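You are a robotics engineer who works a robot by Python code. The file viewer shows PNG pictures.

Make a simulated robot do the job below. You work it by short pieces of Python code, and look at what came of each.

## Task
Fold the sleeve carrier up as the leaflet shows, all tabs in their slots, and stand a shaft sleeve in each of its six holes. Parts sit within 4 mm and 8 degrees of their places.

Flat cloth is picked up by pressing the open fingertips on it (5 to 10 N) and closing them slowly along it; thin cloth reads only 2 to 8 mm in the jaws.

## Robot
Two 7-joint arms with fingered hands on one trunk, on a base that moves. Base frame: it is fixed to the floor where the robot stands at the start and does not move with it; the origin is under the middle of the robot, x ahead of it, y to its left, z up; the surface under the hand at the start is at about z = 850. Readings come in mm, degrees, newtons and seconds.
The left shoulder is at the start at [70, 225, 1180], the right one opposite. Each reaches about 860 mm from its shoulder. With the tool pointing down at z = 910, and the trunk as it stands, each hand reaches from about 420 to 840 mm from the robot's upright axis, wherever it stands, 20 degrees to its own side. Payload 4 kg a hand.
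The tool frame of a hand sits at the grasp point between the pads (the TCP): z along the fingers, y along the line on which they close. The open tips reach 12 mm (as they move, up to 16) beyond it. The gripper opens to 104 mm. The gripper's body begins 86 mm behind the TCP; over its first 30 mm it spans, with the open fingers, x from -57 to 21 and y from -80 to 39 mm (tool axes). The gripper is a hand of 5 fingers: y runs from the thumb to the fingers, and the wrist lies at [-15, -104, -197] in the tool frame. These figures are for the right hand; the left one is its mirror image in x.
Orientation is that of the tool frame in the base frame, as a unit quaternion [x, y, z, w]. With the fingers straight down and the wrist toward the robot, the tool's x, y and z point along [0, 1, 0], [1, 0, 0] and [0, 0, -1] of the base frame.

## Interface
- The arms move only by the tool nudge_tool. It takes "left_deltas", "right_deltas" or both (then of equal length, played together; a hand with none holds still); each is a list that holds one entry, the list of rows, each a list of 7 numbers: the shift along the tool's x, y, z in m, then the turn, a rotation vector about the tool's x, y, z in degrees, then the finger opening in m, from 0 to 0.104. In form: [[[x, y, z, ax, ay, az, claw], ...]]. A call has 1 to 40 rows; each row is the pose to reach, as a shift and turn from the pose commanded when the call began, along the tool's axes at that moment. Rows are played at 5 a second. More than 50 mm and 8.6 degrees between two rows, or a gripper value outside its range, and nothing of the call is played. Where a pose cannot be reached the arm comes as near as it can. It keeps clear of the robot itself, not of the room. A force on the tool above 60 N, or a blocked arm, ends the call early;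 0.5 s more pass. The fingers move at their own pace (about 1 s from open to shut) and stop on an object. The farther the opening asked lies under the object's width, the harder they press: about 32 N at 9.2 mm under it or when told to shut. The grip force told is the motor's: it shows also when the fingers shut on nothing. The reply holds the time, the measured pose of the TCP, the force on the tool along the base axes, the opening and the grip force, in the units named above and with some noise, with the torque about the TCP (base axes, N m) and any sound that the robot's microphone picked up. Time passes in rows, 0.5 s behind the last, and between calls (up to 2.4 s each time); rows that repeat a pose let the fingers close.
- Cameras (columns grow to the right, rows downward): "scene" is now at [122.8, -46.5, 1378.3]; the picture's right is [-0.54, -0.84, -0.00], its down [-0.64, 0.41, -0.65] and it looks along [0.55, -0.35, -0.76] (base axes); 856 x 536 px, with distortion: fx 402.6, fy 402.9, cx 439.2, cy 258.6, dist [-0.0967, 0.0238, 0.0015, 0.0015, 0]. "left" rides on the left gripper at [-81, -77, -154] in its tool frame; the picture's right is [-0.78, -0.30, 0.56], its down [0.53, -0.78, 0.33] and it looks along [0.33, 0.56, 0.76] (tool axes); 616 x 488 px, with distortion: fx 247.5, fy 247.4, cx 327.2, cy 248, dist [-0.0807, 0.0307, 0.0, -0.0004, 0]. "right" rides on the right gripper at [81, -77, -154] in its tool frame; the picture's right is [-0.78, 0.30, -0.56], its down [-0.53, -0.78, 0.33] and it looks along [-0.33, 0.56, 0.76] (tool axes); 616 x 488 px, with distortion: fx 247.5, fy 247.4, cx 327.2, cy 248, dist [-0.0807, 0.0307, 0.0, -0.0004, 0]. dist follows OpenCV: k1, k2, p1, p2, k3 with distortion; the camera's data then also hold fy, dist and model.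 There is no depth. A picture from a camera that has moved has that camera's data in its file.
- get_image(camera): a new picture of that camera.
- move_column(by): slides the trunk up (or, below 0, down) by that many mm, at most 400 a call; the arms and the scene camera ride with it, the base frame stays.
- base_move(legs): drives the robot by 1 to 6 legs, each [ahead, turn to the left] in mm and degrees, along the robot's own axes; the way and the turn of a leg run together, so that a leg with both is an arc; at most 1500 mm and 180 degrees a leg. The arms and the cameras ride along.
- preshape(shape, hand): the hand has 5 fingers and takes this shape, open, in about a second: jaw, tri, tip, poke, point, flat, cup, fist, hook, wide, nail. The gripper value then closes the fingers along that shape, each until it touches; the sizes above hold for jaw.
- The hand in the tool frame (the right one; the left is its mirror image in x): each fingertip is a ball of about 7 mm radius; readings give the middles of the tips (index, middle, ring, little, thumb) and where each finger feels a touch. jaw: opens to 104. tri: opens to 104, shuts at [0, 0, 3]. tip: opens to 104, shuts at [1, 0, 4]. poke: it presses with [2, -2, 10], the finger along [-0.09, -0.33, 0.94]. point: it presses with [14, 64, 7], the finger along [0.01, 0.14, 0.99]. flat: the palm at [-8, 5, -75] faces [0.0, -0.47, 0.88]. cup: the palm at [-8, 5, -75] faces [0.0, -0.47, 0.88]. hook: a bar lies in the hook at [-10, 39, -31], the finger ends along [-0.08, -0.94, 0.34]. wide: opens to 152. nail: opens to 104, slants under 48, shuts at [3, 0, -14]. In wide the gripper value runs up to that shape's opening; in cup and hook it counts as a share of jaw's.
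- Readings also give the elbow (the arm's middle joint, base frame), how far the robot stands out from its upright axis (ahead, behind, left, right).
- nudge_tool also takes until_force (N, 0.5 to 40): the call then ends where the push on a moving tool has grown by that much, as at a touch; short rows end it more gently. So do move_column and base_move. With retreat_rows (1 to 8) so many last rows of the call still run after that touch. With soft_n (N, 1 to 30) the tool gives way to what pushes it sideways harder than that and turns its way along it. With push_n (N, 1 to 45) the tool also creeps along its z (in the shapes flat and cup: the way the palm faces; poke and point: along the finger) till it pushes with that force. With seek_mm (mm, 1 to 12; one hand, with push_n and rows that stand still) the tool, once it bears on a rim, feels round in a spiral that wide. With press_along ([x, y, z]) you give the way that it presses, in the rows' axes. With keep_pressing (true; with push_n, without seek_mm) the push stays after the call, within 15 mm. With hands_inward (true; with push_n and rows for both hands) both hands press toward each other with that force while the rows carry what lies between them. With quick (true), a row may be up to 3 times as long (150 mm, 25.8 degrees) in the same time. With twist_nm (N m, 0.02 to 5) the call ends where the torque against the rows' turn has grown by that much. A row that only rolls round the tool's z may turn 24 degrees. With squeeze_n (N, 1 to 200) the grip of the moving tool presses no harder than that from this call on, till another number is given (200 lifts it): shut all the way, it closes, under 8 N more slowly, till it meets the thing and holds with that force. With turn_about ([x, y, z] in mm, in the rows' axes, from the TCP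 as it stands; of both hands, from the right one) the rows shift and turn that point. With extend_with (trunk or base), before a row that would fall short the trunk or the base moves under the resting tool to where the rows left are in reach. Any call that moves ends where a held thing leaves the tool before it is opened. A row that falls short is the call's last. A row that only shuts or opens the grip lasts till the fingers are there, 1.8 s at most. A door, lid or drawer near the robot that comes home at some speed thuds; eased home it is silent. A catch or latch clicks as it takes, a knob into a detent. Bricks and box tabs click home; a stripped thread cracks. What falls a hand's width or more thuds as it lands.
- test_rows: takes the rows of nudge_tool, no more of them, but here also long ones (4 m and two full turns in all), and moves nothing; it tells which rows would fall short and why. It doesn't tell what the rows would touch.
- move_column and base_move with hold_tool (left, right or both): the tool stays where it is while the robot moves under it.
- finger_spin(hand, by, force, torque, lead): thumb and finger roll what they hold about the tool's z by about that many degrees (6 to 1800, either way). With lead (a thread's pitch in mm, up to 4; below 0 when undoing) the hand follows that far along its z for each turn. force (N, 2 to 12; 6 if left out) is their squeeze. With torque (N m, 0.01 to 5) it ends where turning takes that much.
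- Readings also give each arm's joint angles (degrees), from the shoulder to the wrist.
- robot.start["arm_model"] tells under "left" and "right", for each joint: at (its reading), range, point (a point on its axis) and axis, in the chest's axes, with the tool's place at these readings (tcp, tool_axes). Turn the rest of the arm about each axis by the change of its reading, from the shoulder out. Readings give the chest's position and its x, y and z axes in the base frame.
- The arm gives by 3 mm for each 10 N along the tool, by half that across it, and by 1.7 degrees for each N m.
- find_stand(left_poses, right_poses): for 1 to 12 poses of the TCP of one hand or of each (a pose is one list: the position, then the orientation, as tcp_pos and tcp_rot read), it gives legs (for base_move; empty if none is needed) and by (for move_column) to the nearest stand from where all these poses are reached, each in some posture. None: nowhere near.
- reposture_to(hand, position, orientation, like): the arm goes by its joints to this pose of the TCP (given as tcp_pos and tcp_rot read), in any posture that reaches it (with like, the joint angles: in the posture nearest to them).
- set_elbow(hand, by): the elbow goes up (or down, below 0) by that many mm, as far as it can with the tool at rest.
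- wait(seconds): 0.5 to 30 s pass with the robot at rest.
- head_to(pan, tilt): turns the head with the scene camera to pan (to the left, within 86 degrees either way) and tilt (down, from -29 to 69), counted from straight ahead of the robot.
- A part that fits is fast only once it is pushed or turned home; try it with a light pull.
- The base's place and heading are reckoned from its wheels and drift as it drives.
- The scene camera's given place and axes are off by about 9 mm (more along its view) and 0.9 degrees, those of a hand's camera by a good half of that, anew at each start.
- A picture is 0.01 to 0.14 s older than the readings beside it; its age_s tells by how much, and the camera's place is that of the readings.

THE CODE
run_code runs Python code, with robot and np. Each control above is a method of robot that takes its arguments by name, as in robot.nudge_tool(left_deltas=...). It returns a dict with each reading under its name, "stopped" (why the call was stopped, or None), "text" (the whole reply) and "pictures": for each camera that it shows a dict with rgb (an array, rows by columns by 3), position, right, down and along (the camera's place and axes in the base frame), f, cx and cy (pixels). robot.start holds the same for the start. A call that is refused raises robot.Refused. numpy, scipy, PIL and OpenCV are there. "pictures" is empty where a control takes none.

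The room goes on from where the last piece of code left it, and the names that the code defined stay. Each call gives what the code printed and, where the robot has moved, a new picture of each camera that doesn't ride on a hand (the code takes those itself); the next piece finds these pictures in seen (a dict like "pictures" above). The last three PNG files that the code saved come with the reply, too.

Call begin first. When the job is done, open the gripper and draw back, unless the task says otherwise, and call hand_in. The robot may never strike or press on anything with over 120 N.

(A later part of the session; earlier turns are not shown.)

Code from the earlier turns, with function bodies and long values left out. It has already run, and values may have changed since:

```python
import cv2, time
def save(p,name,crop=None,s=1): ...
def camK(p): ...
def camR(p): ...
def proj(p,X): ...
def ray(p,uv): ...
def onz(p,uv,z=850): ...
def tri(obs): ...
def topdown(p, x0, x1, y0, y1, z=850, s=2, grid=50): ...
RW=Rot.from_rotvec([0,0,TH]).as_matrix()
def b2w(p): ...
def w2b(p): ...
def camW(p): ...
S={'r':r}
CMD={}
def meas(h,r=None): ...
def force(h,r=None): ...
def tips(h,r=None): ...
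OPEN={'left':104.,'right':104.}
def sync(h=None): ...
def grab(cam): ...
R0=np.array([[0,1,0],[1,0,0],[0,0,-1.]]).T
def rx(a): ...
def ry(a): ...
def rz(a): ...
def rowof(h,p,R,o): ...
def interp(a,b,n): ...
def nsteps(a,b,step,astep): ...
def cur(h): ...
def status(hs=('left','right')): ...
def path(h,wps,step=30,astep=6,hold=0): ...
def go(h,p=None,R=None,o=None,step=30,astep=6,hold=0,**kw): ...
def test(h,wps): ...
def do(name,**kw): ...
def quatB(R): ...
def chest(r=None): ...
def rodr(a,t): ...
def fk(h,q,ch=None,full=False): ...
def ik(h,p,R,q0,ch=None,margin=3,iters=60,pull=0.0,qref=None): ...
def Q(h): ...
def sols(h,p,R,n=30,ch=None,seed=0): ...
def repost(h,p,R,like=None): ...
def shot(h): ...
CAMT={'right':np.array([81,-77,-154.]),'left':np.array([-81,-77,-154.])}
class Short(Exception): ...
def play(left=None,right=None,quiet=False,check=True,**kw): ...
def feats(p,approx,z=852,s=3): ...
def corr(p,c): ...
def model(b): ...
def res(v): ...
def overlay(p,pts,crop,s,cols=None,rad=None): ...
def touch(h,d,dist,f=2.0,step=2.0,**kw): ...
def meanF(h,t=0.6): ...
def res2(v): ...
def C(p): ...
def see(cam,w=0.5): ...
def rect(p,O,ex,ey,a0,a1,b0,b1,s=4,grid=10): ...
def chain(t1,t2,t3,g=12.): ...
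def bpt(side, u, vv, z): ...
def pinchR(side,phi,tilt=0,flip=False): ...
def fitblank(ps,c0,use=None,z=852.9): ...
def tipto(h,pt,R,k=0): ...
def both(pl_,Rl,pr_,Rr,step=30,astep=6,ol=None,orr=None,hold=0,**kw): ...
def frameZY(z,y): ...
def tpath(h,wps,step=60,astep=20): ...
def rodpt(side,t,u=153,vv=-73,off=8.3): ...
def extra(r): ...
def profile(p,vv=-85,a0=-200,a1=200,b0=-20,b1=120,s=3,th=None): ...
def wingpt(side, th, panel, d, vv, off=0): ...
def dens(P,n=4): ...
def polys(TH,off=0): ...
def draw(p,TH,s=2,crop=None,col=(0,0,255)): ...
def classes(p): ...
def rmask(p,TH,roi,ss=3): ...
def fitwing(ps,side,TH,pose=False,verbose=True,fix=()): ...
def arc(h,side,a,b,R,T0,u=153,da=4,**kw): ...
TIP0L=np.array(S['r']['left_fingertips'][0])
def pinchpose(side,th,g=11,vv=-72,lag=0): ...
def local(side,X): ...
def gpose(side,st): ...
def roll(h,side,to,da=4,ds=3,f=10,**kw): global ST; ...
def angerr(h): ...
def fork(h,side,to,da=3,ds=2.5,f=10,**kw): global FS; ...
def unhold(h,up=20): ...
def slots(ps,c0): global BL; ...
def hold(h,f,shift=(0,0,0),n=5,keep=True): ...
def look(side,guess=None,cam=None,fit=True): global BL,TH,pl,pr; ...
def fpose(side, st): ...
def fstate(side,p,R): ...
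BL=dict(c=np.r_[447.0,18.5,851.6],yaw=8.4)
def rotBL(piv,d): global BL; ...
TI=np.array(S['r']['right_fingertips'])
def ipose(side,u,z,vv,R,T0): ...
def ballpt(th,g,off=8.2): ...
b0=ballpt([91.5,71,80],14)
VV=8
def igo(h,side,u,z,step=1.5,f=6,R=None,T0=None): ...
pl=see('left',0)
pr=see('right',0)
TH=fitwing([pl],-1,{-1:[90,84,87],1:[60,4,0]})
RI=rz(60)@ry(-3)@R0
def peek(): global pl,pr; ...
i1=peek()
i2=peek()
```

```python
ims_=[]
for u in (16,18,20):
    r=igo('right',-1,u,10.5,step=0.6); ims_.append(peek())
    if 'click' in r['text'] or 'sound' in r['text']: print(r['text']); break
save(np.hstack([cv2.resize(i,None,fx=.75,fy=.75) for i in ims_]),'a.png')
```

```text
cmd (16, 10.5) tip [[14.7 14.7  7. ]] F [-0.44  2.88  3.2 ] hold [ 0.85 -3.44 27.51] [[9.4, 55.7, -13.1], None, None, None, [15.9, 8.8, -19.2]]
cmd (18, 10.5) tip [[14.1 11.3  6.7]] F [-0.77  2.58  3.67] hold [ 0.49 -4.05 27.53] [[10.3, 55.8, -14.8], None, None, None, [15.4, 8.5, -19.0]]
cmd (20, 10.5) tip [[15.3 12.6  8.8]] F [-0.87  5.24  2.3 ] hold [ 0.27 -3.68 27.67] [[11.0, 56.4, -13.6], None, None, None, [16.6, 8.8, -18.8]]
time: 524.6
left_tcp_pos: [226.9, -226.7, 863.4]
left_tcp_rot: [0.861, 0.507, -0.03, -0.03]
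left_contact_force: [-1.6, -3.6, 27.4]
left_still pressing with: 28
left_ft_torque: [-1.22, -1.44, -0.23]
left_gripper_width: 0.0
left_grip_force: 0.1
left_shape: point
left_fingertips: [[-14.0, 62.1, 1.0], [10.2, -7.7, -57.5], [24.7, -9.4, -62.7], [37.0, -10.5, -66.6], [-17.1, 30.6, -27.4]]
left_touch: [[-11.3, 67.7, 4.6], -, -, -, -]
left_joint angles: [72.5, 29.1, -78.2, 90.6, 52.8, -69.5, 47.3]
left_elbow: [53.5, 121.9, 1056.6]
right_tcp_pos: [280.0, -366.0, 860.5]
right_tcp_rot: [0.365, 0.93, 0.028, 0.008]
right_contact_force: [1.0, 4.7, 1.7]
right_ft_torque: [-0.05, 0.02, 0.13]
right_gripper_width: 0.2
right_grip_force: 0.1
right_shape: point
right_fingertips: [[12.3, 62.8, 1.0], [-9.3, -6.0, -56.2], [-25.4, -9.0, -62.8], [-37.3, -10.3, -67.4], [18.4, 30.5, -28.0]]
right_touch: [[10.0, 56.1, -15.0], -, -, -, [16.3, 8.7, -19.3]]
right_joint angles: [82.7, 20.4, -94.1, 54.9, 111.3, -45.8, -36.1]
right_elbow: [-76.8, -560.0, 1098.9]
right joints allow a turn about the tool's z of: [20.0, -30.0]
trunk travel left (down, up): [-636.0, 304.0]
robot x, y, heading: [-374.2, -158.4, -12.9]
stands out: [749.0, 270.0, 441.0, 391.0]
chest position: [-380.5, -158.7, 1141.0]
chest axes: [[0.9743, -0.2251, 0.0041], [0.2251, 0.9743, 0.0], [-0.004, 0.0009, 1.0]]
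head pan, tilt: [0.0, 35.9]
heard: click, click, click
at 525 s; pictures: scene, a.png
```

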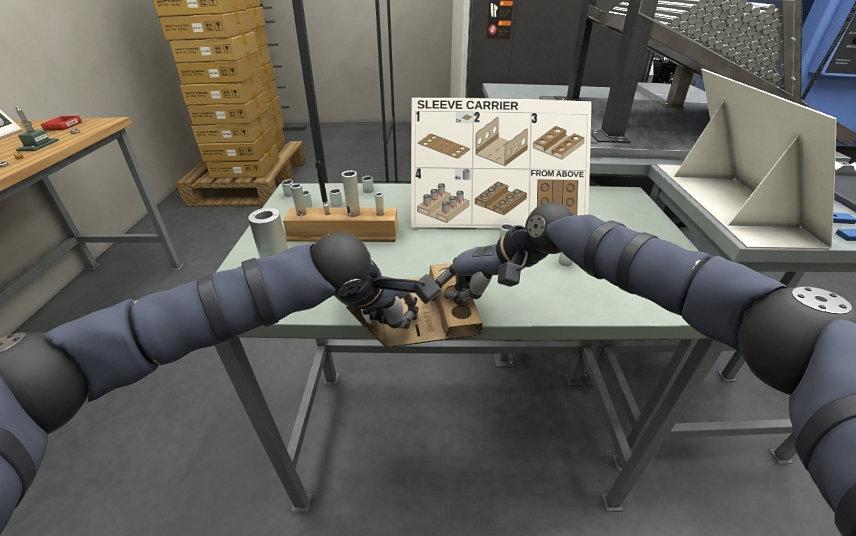

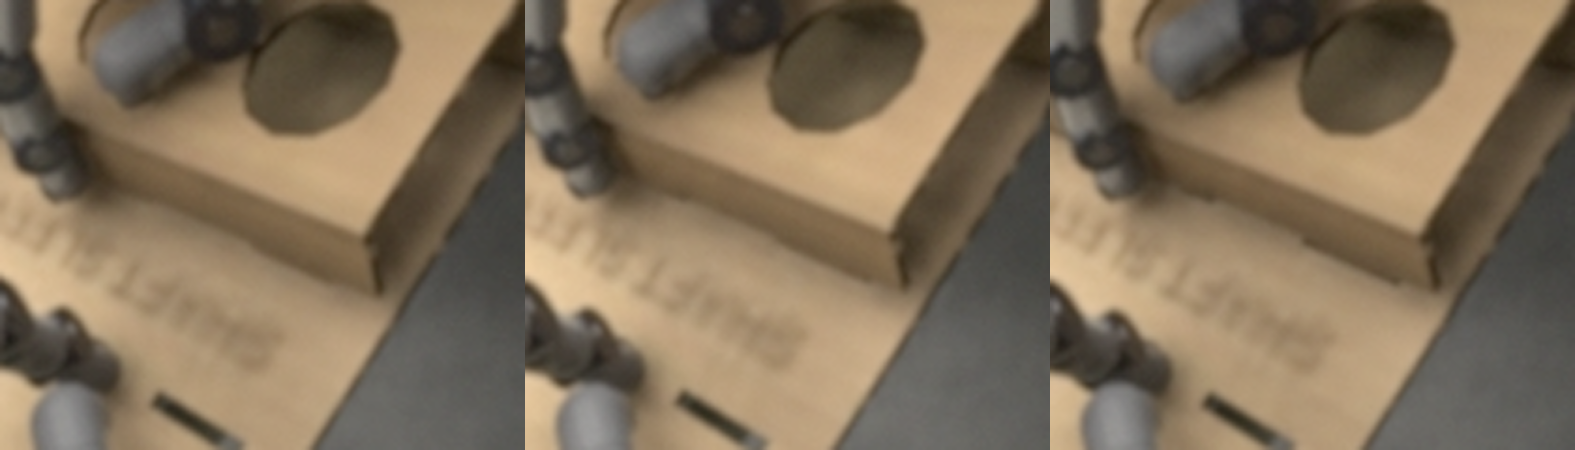

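```python
_play0=play
def play(*a,**k):
    r=_play0(*a,**k)
    if k.get('quiet') and not r['stopped']:
        for l in r['text'].split('\n'):
            if l.startswith('heard'): print('   >>',l)
    return r
igo('right',-1,15,7,step=1)
igo('right',-1,9,16,step=1.5)
go('right',ipose(-1,6,70,VV,RI,TI[0]),RI,step=8,quiet=True)
go('right',(330,-190,960),rz(30)@ry(-20)@R0,quiet=True); do('wait',seconds=0.5); print(meas('right')[0]-CMD['right'][0]); sync('right')
pl=see('left',0); pr=see('right',0)
TH=fitwing([pl],-1,{-1:[90,90,90],1:[60,4,0]},pose=True)
TH=fitwing([pl,pr],-1,TH); print(chain(*TH[-1])[0][:5])
save(np.hstack([cv2.resize(pl['rgb'][90:310,270:490],None,fx=3.6,fy=3.6,interpolation=cv2.INTER_CUBIC),draw(pl,TH,3.6,(270,90,490,310))]),'a.png'); save(draw(pr,TH,2),'b.png')
```

```text
cmd (15, 7) tip [[13.6 11.1  7.3]] F [0.12 0.9  6.78] hold [ 1.59 -3.53 27.52] [[10.7, 55.0, -14.4], None, None, None, [16.5, 9.6, -19.2]]
cmd (9, 16) tip [[ 7.9 17.3  8.9]] F [-0.1  -0.09  0.18] hold [-1.06 -2.57 27.94] None
[ 1.   -1.17 -0.1 ]
wing -1 [94.5 85.8 95.3] BL [446.   16.6 851.6] 12.3
wing -1 [93.5 84.9 94.6] BL [446.   16.6 851.6] 12.3
[[78.    0.  ]
 [76.44 25.45]
 [19.46 27.04]
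 [20.76  2.57]
 [20.92 -0.42]]
at 535 s; pictures: scene, a.png, b.png
```

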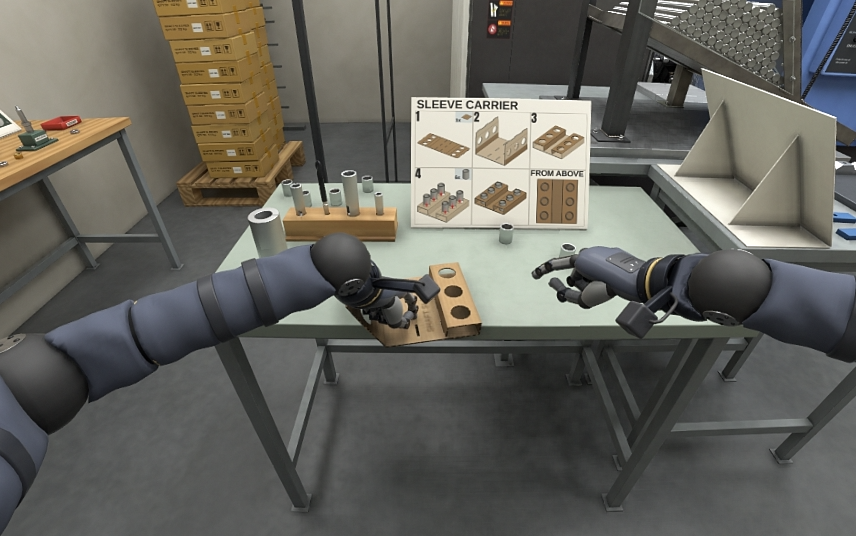

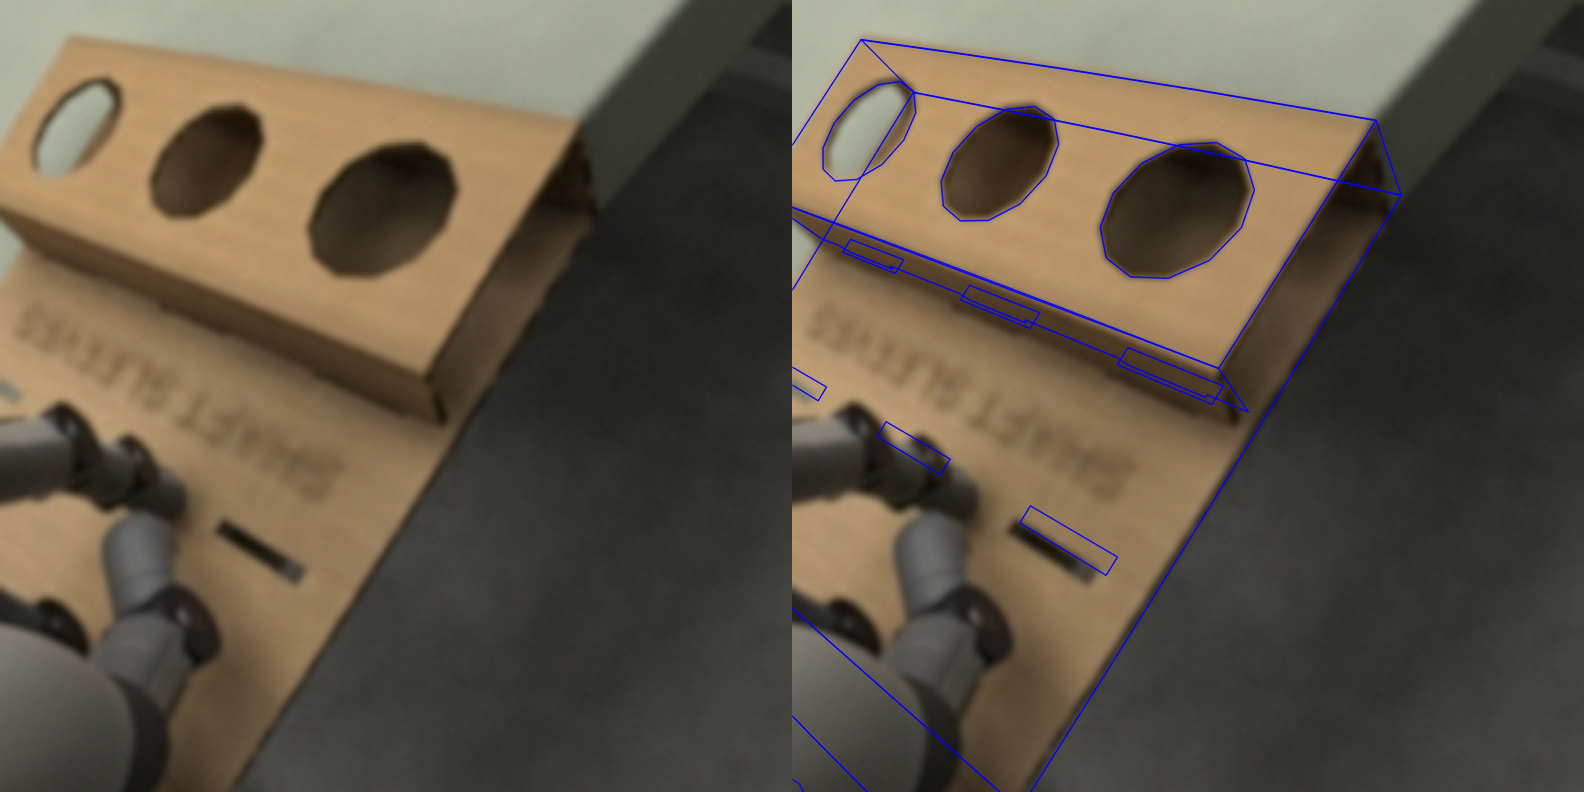

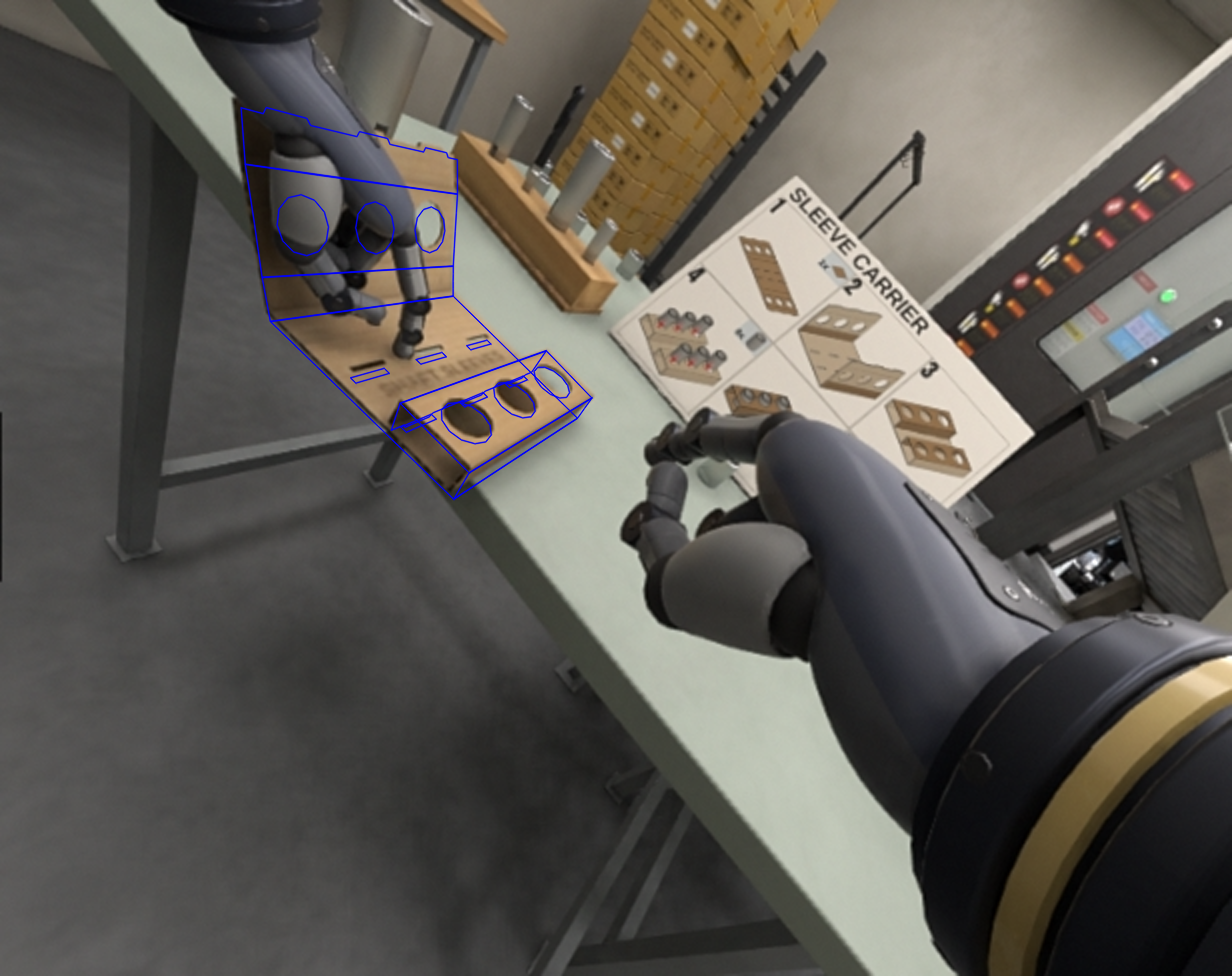

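```python
BL=dict(c=np.r_[446.8,21.6,851.6],yaw=11.8); TH[-1]=[90,90,90]
hold('left',16,(2,-5,0),n=7,keep=False)
hold('left',7,(2,-2,0),n=7,keep=False)
hold('left',1.5,(1,-1,0),n=8,keep=False)
sync('left'); go('left',CMD['left'][0]+[0,0,14],step=2,quiet=True); do('wait',seconds=0.5); sync('left'); print(local(1,tips('left')[0]))
pl=see('left',0); save(draw(pl,TH,2),'a.png')
```

```text
hold left [ 0.84 -0.15 16.57] tip [[ 22.7   7.1 -28.5]]
hold left [-1.09  1.37  7.69] tip [[ 23.8   8.9 -29.5]]
hold left [0.12 0.07 2.37] tip [[ 20.7   7.5 -27.8]]
[[ 21.    21.08 -28.08]]
at 545 s; pictures: scene, a.png
```

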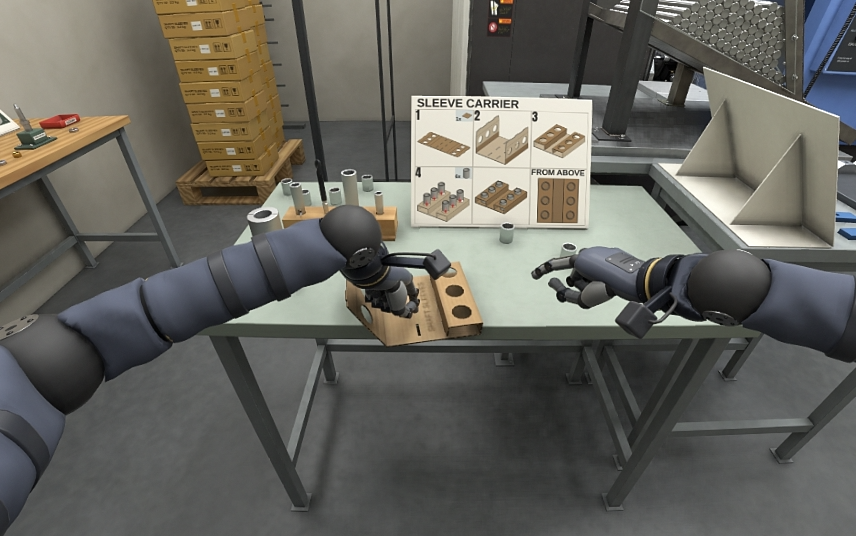

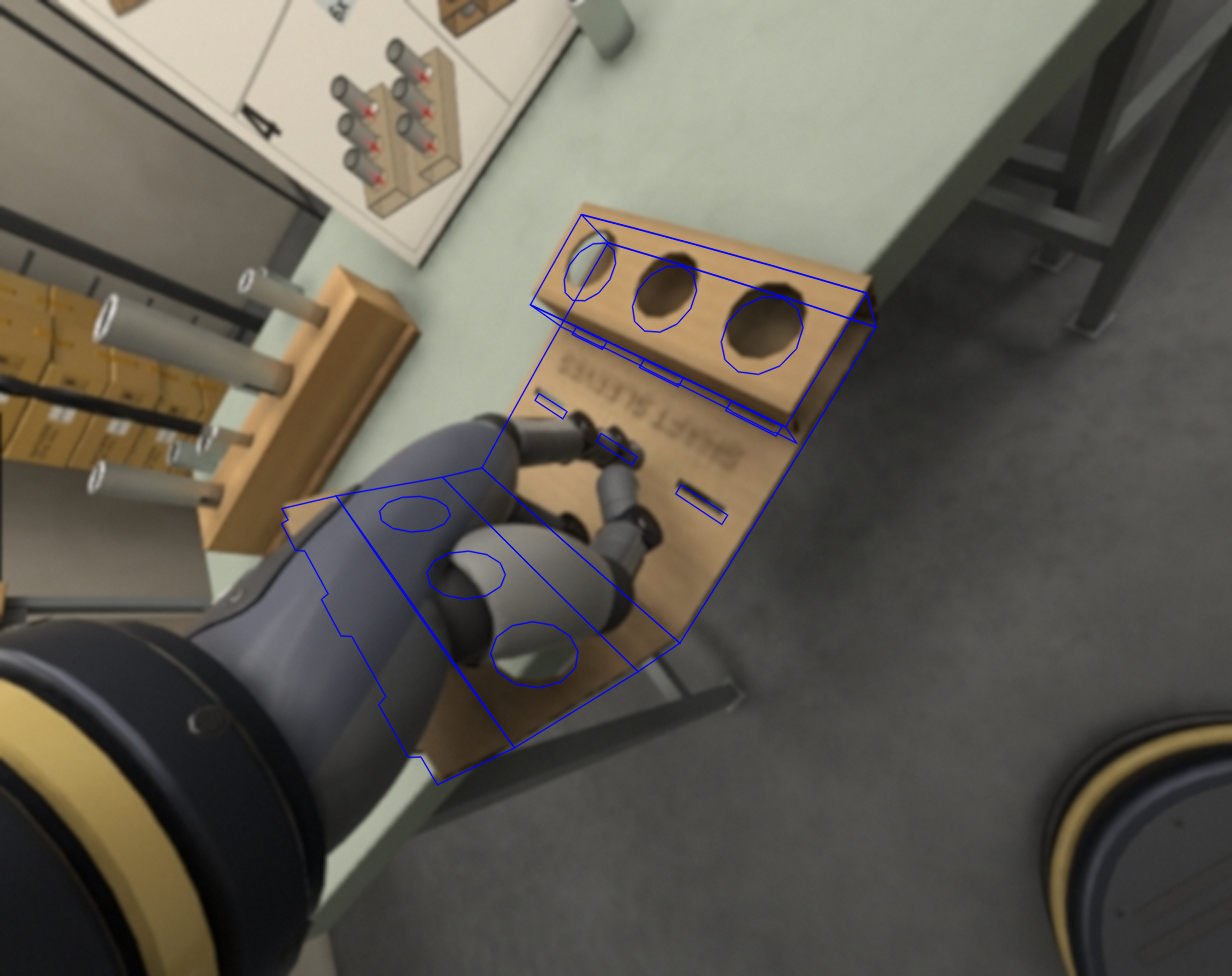

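```python
go('left',CMD['left'][0]+[0,-8,110],step=12,until_force=3,quiet=True)
go('left',(330,190,1030),rz(-35)@ry(-5)@R0,quiet=True)
go('right',(270,-150,930),frameZY((1,0.2,-0.5),(0.3,1,1)),quiet=True)
do('preshape',shape='tip',hand='right'); OPEN['right']=104
Rpush=frameZY((1,0,0),(0,1,0))
go('right',(280,-60,880),frameZY((1,0,0),(0,1,0.5)),o=88,quiet=True)
go('right',(315,4,851.6),Rpush,hold=2); print(tips('right')[[0,4]])
pl=see('left'); slots([pl],[446.8,20.5,11.8]); print(bpt(1,57,-85,0),bpt(-1,45,-85,0))
dz=851.6-tips('right')[[0,4],2].mean(); dx=tips('right')[[0,4],0].mean()-CMD['right'][0][0]
go('right',(371-dx,2,851.6+dz),Rpush,step=3,until_force=4); print(tips('right')[[0,4]])
go('right',CMD['right'][0]+[-40,0,0],step=8,quiet=True)
pl=see('left'); slots([pl],[463,10,0]); save(draw(pl,TH,2),'a.png')
```

```text
R p [313.3   5.8 851.3] dcmd [-1.7  1.8 -0.3] dang 0.5 F [-0.2 -0.5  1. ] w 86.9 g 0.1 q [ 50  33 -94 105 -54 -44  20]
[[316.13  56.58 851.13]
 [315.87 -46.93 850.65]]
Traceback (most recent call last):
  File "code67", line 9, in <module>
    pl=see('left'); slots([pl],[446.8,20.5,11.8]); print(bpt(1,57,-85,0),bpt(-1,45,-85,0))
                    ~~~~~^^^^^^^^^^^^^^^^^^^^^^^^
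  File "code51", line 4, in slots
    c=fitblank(ps,c0,use=[6,7,8,9,10,11]); BL=dict(c=np.r_[c[:2],851.6],yaw=c[2]); return c
  File "code21", line 16, in fitblank
    s=least_squares(lambda c:np.concatenate([model(np.r_[c[0],c[1],z,c[2],GEO])[j,:2]-xy for j,xy in obs]),c0,loss='soft_l1')
  File "code21", line 16, in <lambda>
    s=least_squares(lambda c:np.concatenate([model(np.r_[c[0],c[1],z,c[2],GEO])[j,:2]-xy for j,xy in obs]),c0,loss='soft_l1')
                             ~~~~~~~~~~~~~~^^^^^^^^^^^^^^^^^^^^^^^^^^^^^^^^^^^^^^^^^^^^^^^^^^^^^^^^^^^^^^^
ValueError: need at least one array to concatenate
at 559 s; pictures: scene
```

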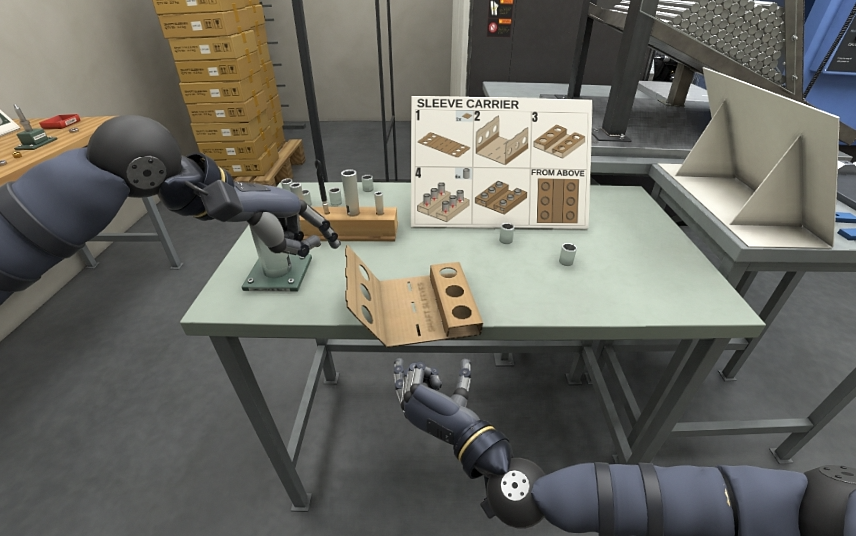

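```python
dz=851.6-tips('right')[[0,4],2].mean(); dx=tips('right')[[0,4],0].mean()-CMD['right'][0][0]
go('right',(371-dx,2,851.6+dz),Rpush,step=3,until_force=4); print(tips('right')[[0,4]])
go('right',CMD['right'][0]+[-60,0,0],step=8,quiet=True)
go('right',(280,-130,900),frameZY((1,0.1,0),(0,1,1.5)),o=30,quiet=True)
# left camera straight in front of the tubes, a little above the table
Rcam=frameZY((1,-0.25,-0.25),(0,-1,0.2))
for tc in([290,110,930],): print(tpath('left',[((280,190,1000),rz(-35)@ry(-35)@R0),(tc,Rcam)]))
go('left',(330,110,1000),rz(-10)@ry(-5)@R0,quiet=True)
pl=see('left'); 
try: slots([pl],[463,10,0])
except Exception as e: print(e)
save(draw(pl,TH,2),'a.png')
```

```text
R p [369.5   2.6 850.6] dcmd [-0.5  0.6 -1.6] dang 0.6 F [-0.2 -0.4 -1.4] w 86.9 g 0.0 q [ 53  30 -92  96 -56 -37  26]
[[372.19  53.43 850.4 ]
 [372.22 -50.07 849.96]]
every row is in reach
blank [468.48  17.27   5.24] n 3 rms 0.32
at 570 s; pictures: scene, a.png
```

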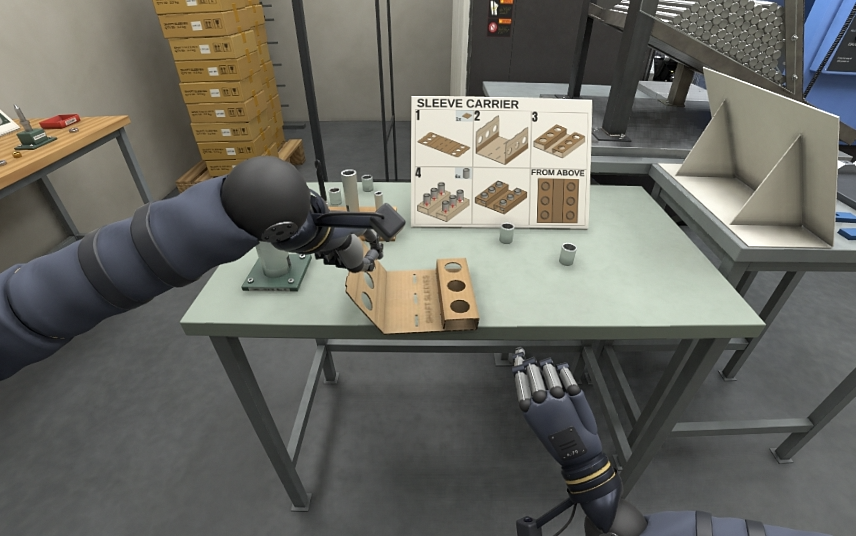

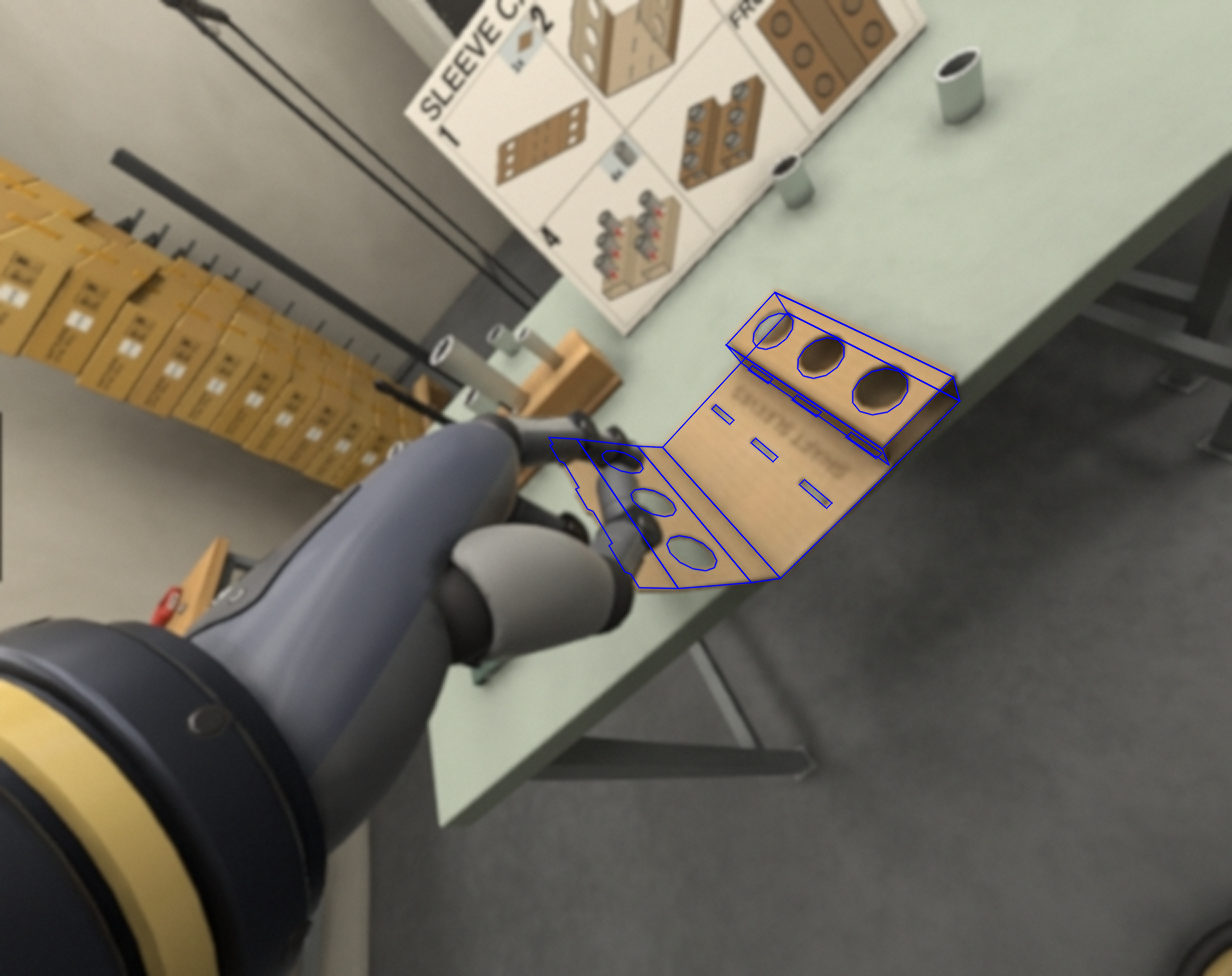

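```python
def campose(h,cpos,R): return np.asarray(cpos,float)-R@CAMT[h]
Rc=frameZY((1,0.05,-0.3),(0,0,1))
cp=bpt(-1,45,-85-190,14); pt=campose('right',cp,Rc); print(cp,pt)
go('right',pt,Rc,quiet=True,until_force=4)
pr=see('right')
def bright(p,g=0.55,k=300): return dict(p,rgb=np.clip((p['rgb']/255.)**g*k,0,255).astype(np.uint8))
save(profile(bright(pr),a0=-10,a1=100,b0=-15,b1=45,s=12,th={-1:[90,90,90]}),'a.png'); save(pr,'b.png',s=1.5)
```

```text
[198.74 -52.67 865.6 ] [ 372.2  -125.1   895.16]
at 575 s; pictures: scene, a.png, b.png
```

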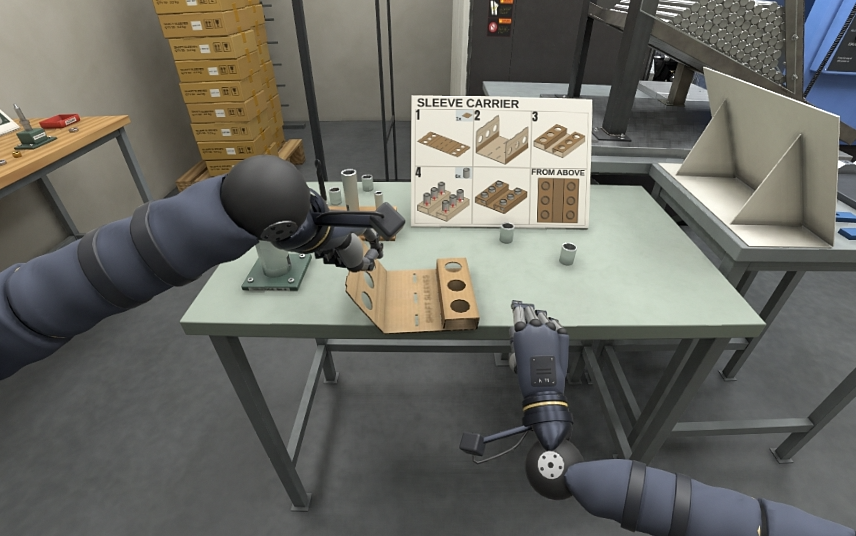

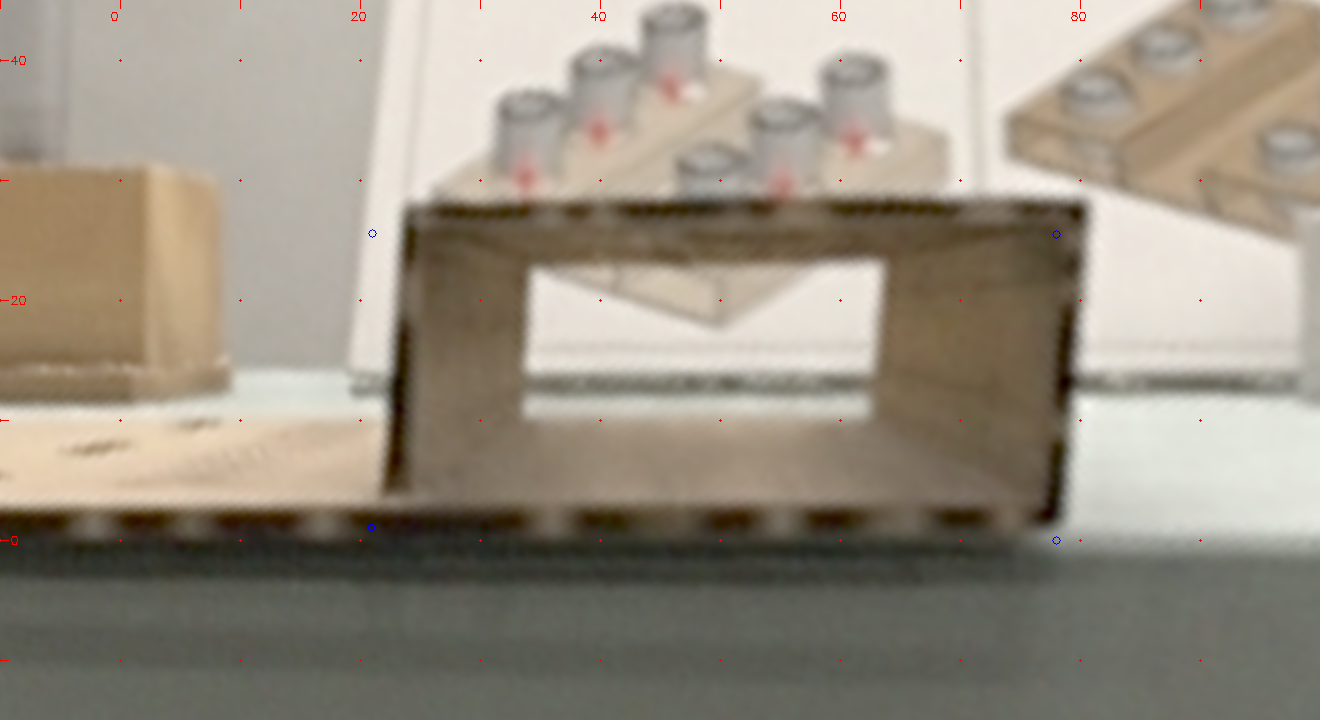

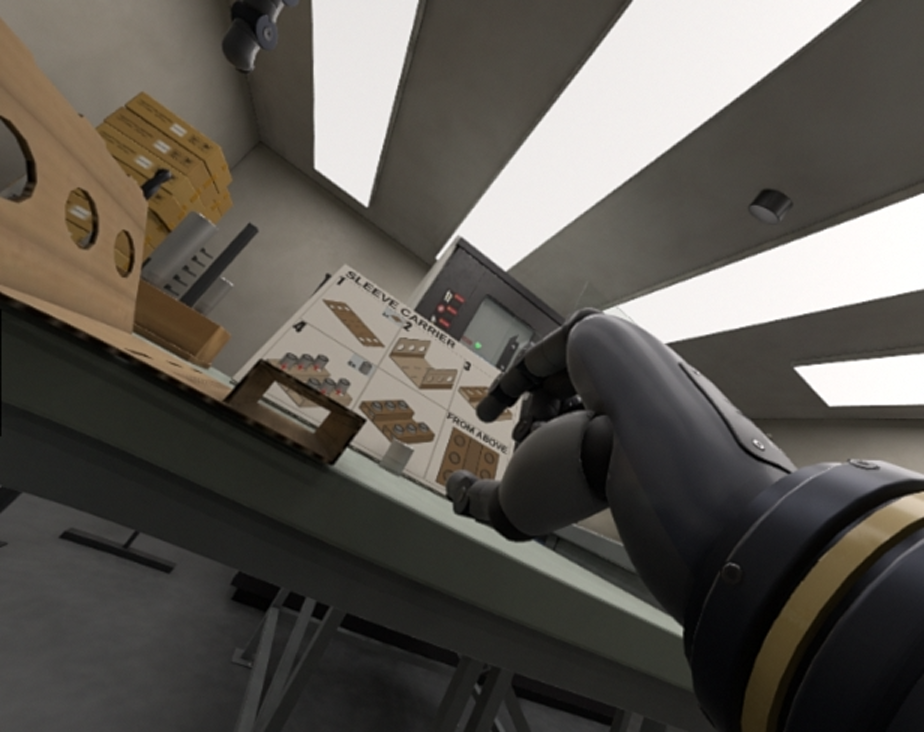

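```python
TH={-1:[86,94,86],1:[60,4,0]}
go('right',(300,-170,940),frameZY((1,0.3,-0.8),(0.5,0.6,1)),quiet=True)
do('preshape',shape='point',hand='right'); OPEN['right']=0
go('left',(290,230,990),rz(-35)@ry(-25)@R0,quiet=True)
go('left',(280,230,940),frameZY((1,-0.1,-1),(1,-1,1)),quiet=True)
RHR=rz(52)@ry(10)@R0
go('right',(340,-120,960),RHR,quiet=True,hold=2)
TI=np.array(S['r']['right_fingertips']); print(TI[[0,4]])
go('right',ipose(-1,6,50,-50,RHR,TI[0]),RHR,quiet=True,step=15)
pr=see('right'); 
try: slots([pr],[468.5,17.3,5.2])
except Exception as e: print(e)
print(local(-1,tips('right')[0]))
save(draw(pr,TH,2),'a.png')
```

```text
[[ 13.8  61.7   0. ]
 [ 17.5  31.1 -26.4]]
blank [468.92  17.72   4.63] n 1 rms 0.00
[[  5.72  49.6  -50.49]]
at 586 s; pictures: scene, a.png
```

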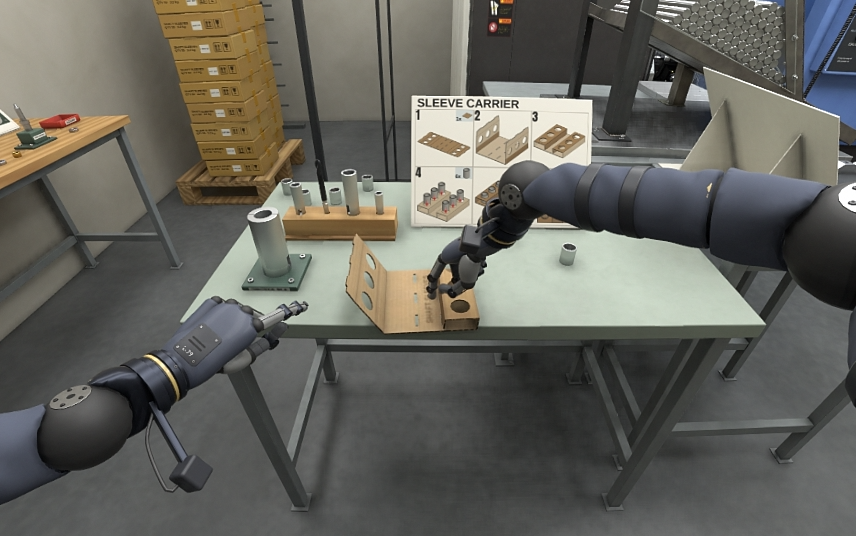

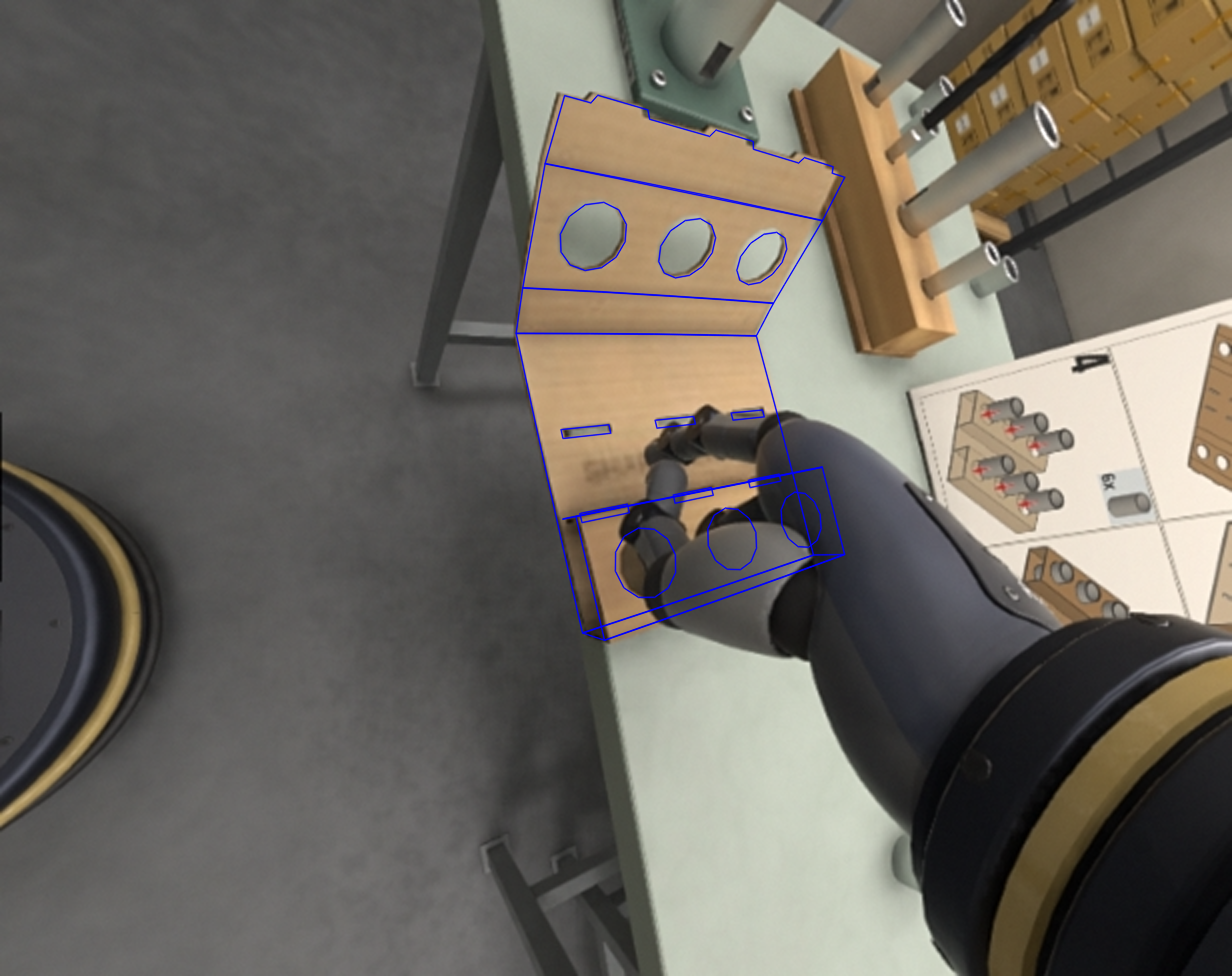

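```python
BL=dict(c=np.r_[468.7,17.5,851.6],yaw=5.0)
go('right',ipose(-1,10.5,18,-50,RHR,TI[0]),RHR,quiet=True,step=6,until_force=3)
touch('right',(0,0,-1),18,f=3,step=1.5); print(local(-1,tips('right')[0]),S['r'].get('right_touch'))
hold('right',14,(-2,-2.5,0),n=6); hold('right',26,(-2,-3,0),n=6); print(S['r'].get('right_touch'))
RRODL=frameZY((1,-0.02,0),(0,-1,1))
go('left',rodpt(1,45)-RRODL@TIP0L+[-60,0,0],RRODL,quiet=True,hold=1); do('wait',seconds=0.5); print(meas('left')[0]-CMD['left'][0]); sync('left')
TIP0L=np.array(S['r']['left_fingertips'][0])
go('left',rodpt(1,45)-RRODL@TIP0L,RRODL,step=8,until_force=4,quiet=True); print(local(1,tips('left')[0]))
arc('left',1,45,105,RRODL,TIP0L); print(meanF('left',1))
arc('left',1,105,122,RRODL,TIP0L); print(meanF('left',1),local(1,tips('left')[0]))
look(1,guess=[114,12,0])
arc('left',1,122,70,RRODL,TIP0L); do('wait',seconds=0.5)
look(1,guess=[88,3,0])
```

```text
>> stopped in row 10 (right hand): the force on the tool changed by as much as was asked; the commanded pose now lies on the row's line, as far along as the tool got
STOPPED stopped in row 10 (right hand): the force on the tool changed by as much as was asked; the commanded pose now lies on the row's line, as far along as the tool got
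R p [393.1 -52.4 870.5] dcmd [0. 0. 0.] dang 0.0 F [-0.5 -1.   0.5] w 0.0 g 0.1 q [  99   18 -117   68  113  -45  -10]
[[  7.57   7.77 -49.43]] [[11.5, 65.8, 6.6], None, None, None, None]
hold right [-0.52 -0.36 12.52] tip [[ -7.7   8.9 -49.1]]
hold right [-0.52 -1.02 24.38] tip [[ -9.2   5.6 -50.7]]
[[12.7, 70.3, 3.8], None, None, None, None]
[-0.25 -0.76 -1.38]
[[137.52  47.5  -72.88]]
[0.09 2.   1.25]
[-0.71  2.32  1.03] [[ 48.19  68.35 -73.81]]
blank [470.71  18.75   5.4 ] n 2 rms 0.33
wing 1 [111.4  10.3  16.9] BL [470.7  18.8 851.6] 5.4
blank [470.81  18.75   5.4 ] n 3 rms 0.20
wing 1 [105.6   9.7  -7.8] BL [470.8  18.7 851.6] 5.4
at 612 s; pictures: scene, a.png
```

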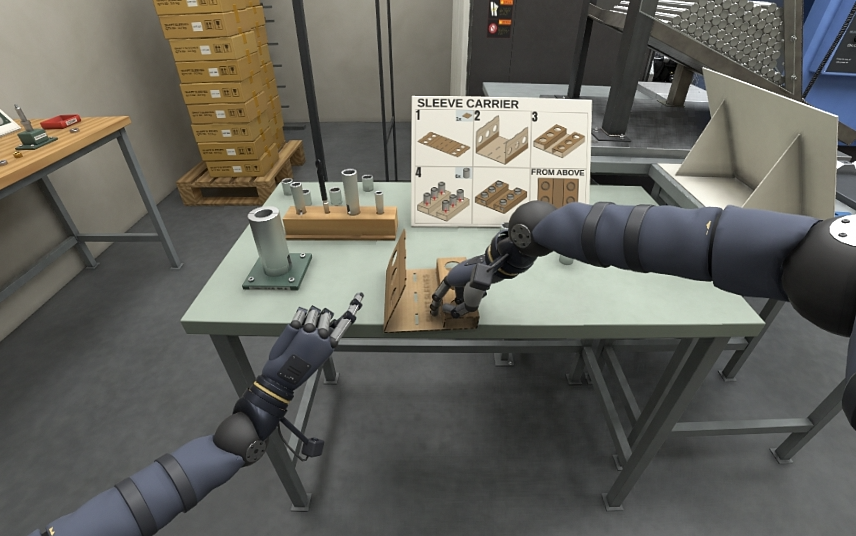

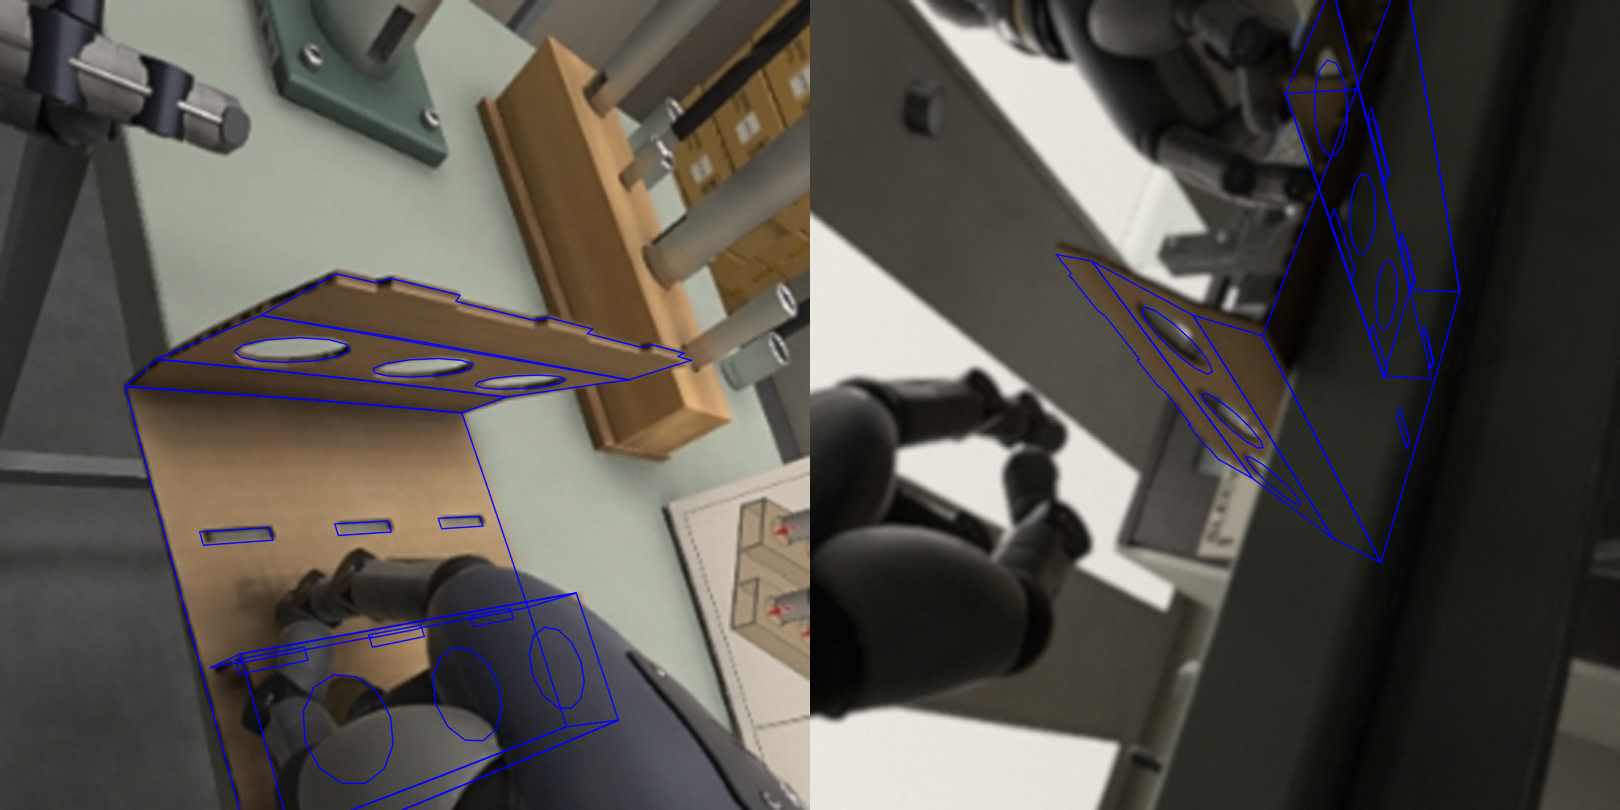

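```python
do('wait',seconds=4)
look(1,guess=[105,5,0]); s=see('scene',0)
save(profile(s,th=TH),'b.png'); save(pr,'c.png',s=2)
print(S['r'].get('right_touch'),S['r'].get('left_touch'))
```

```text
blank [470.87  18.78   5.4 ] n 3 rms 0.17
wing 1 [105.9   9.   -6.7] BL [470.9  18.8 851.6] 5.4
[[12.7, 69.0, 4.2], None, None, None, None] None
at 616 s; pictures: scene, a.png, b.png, c.png
```

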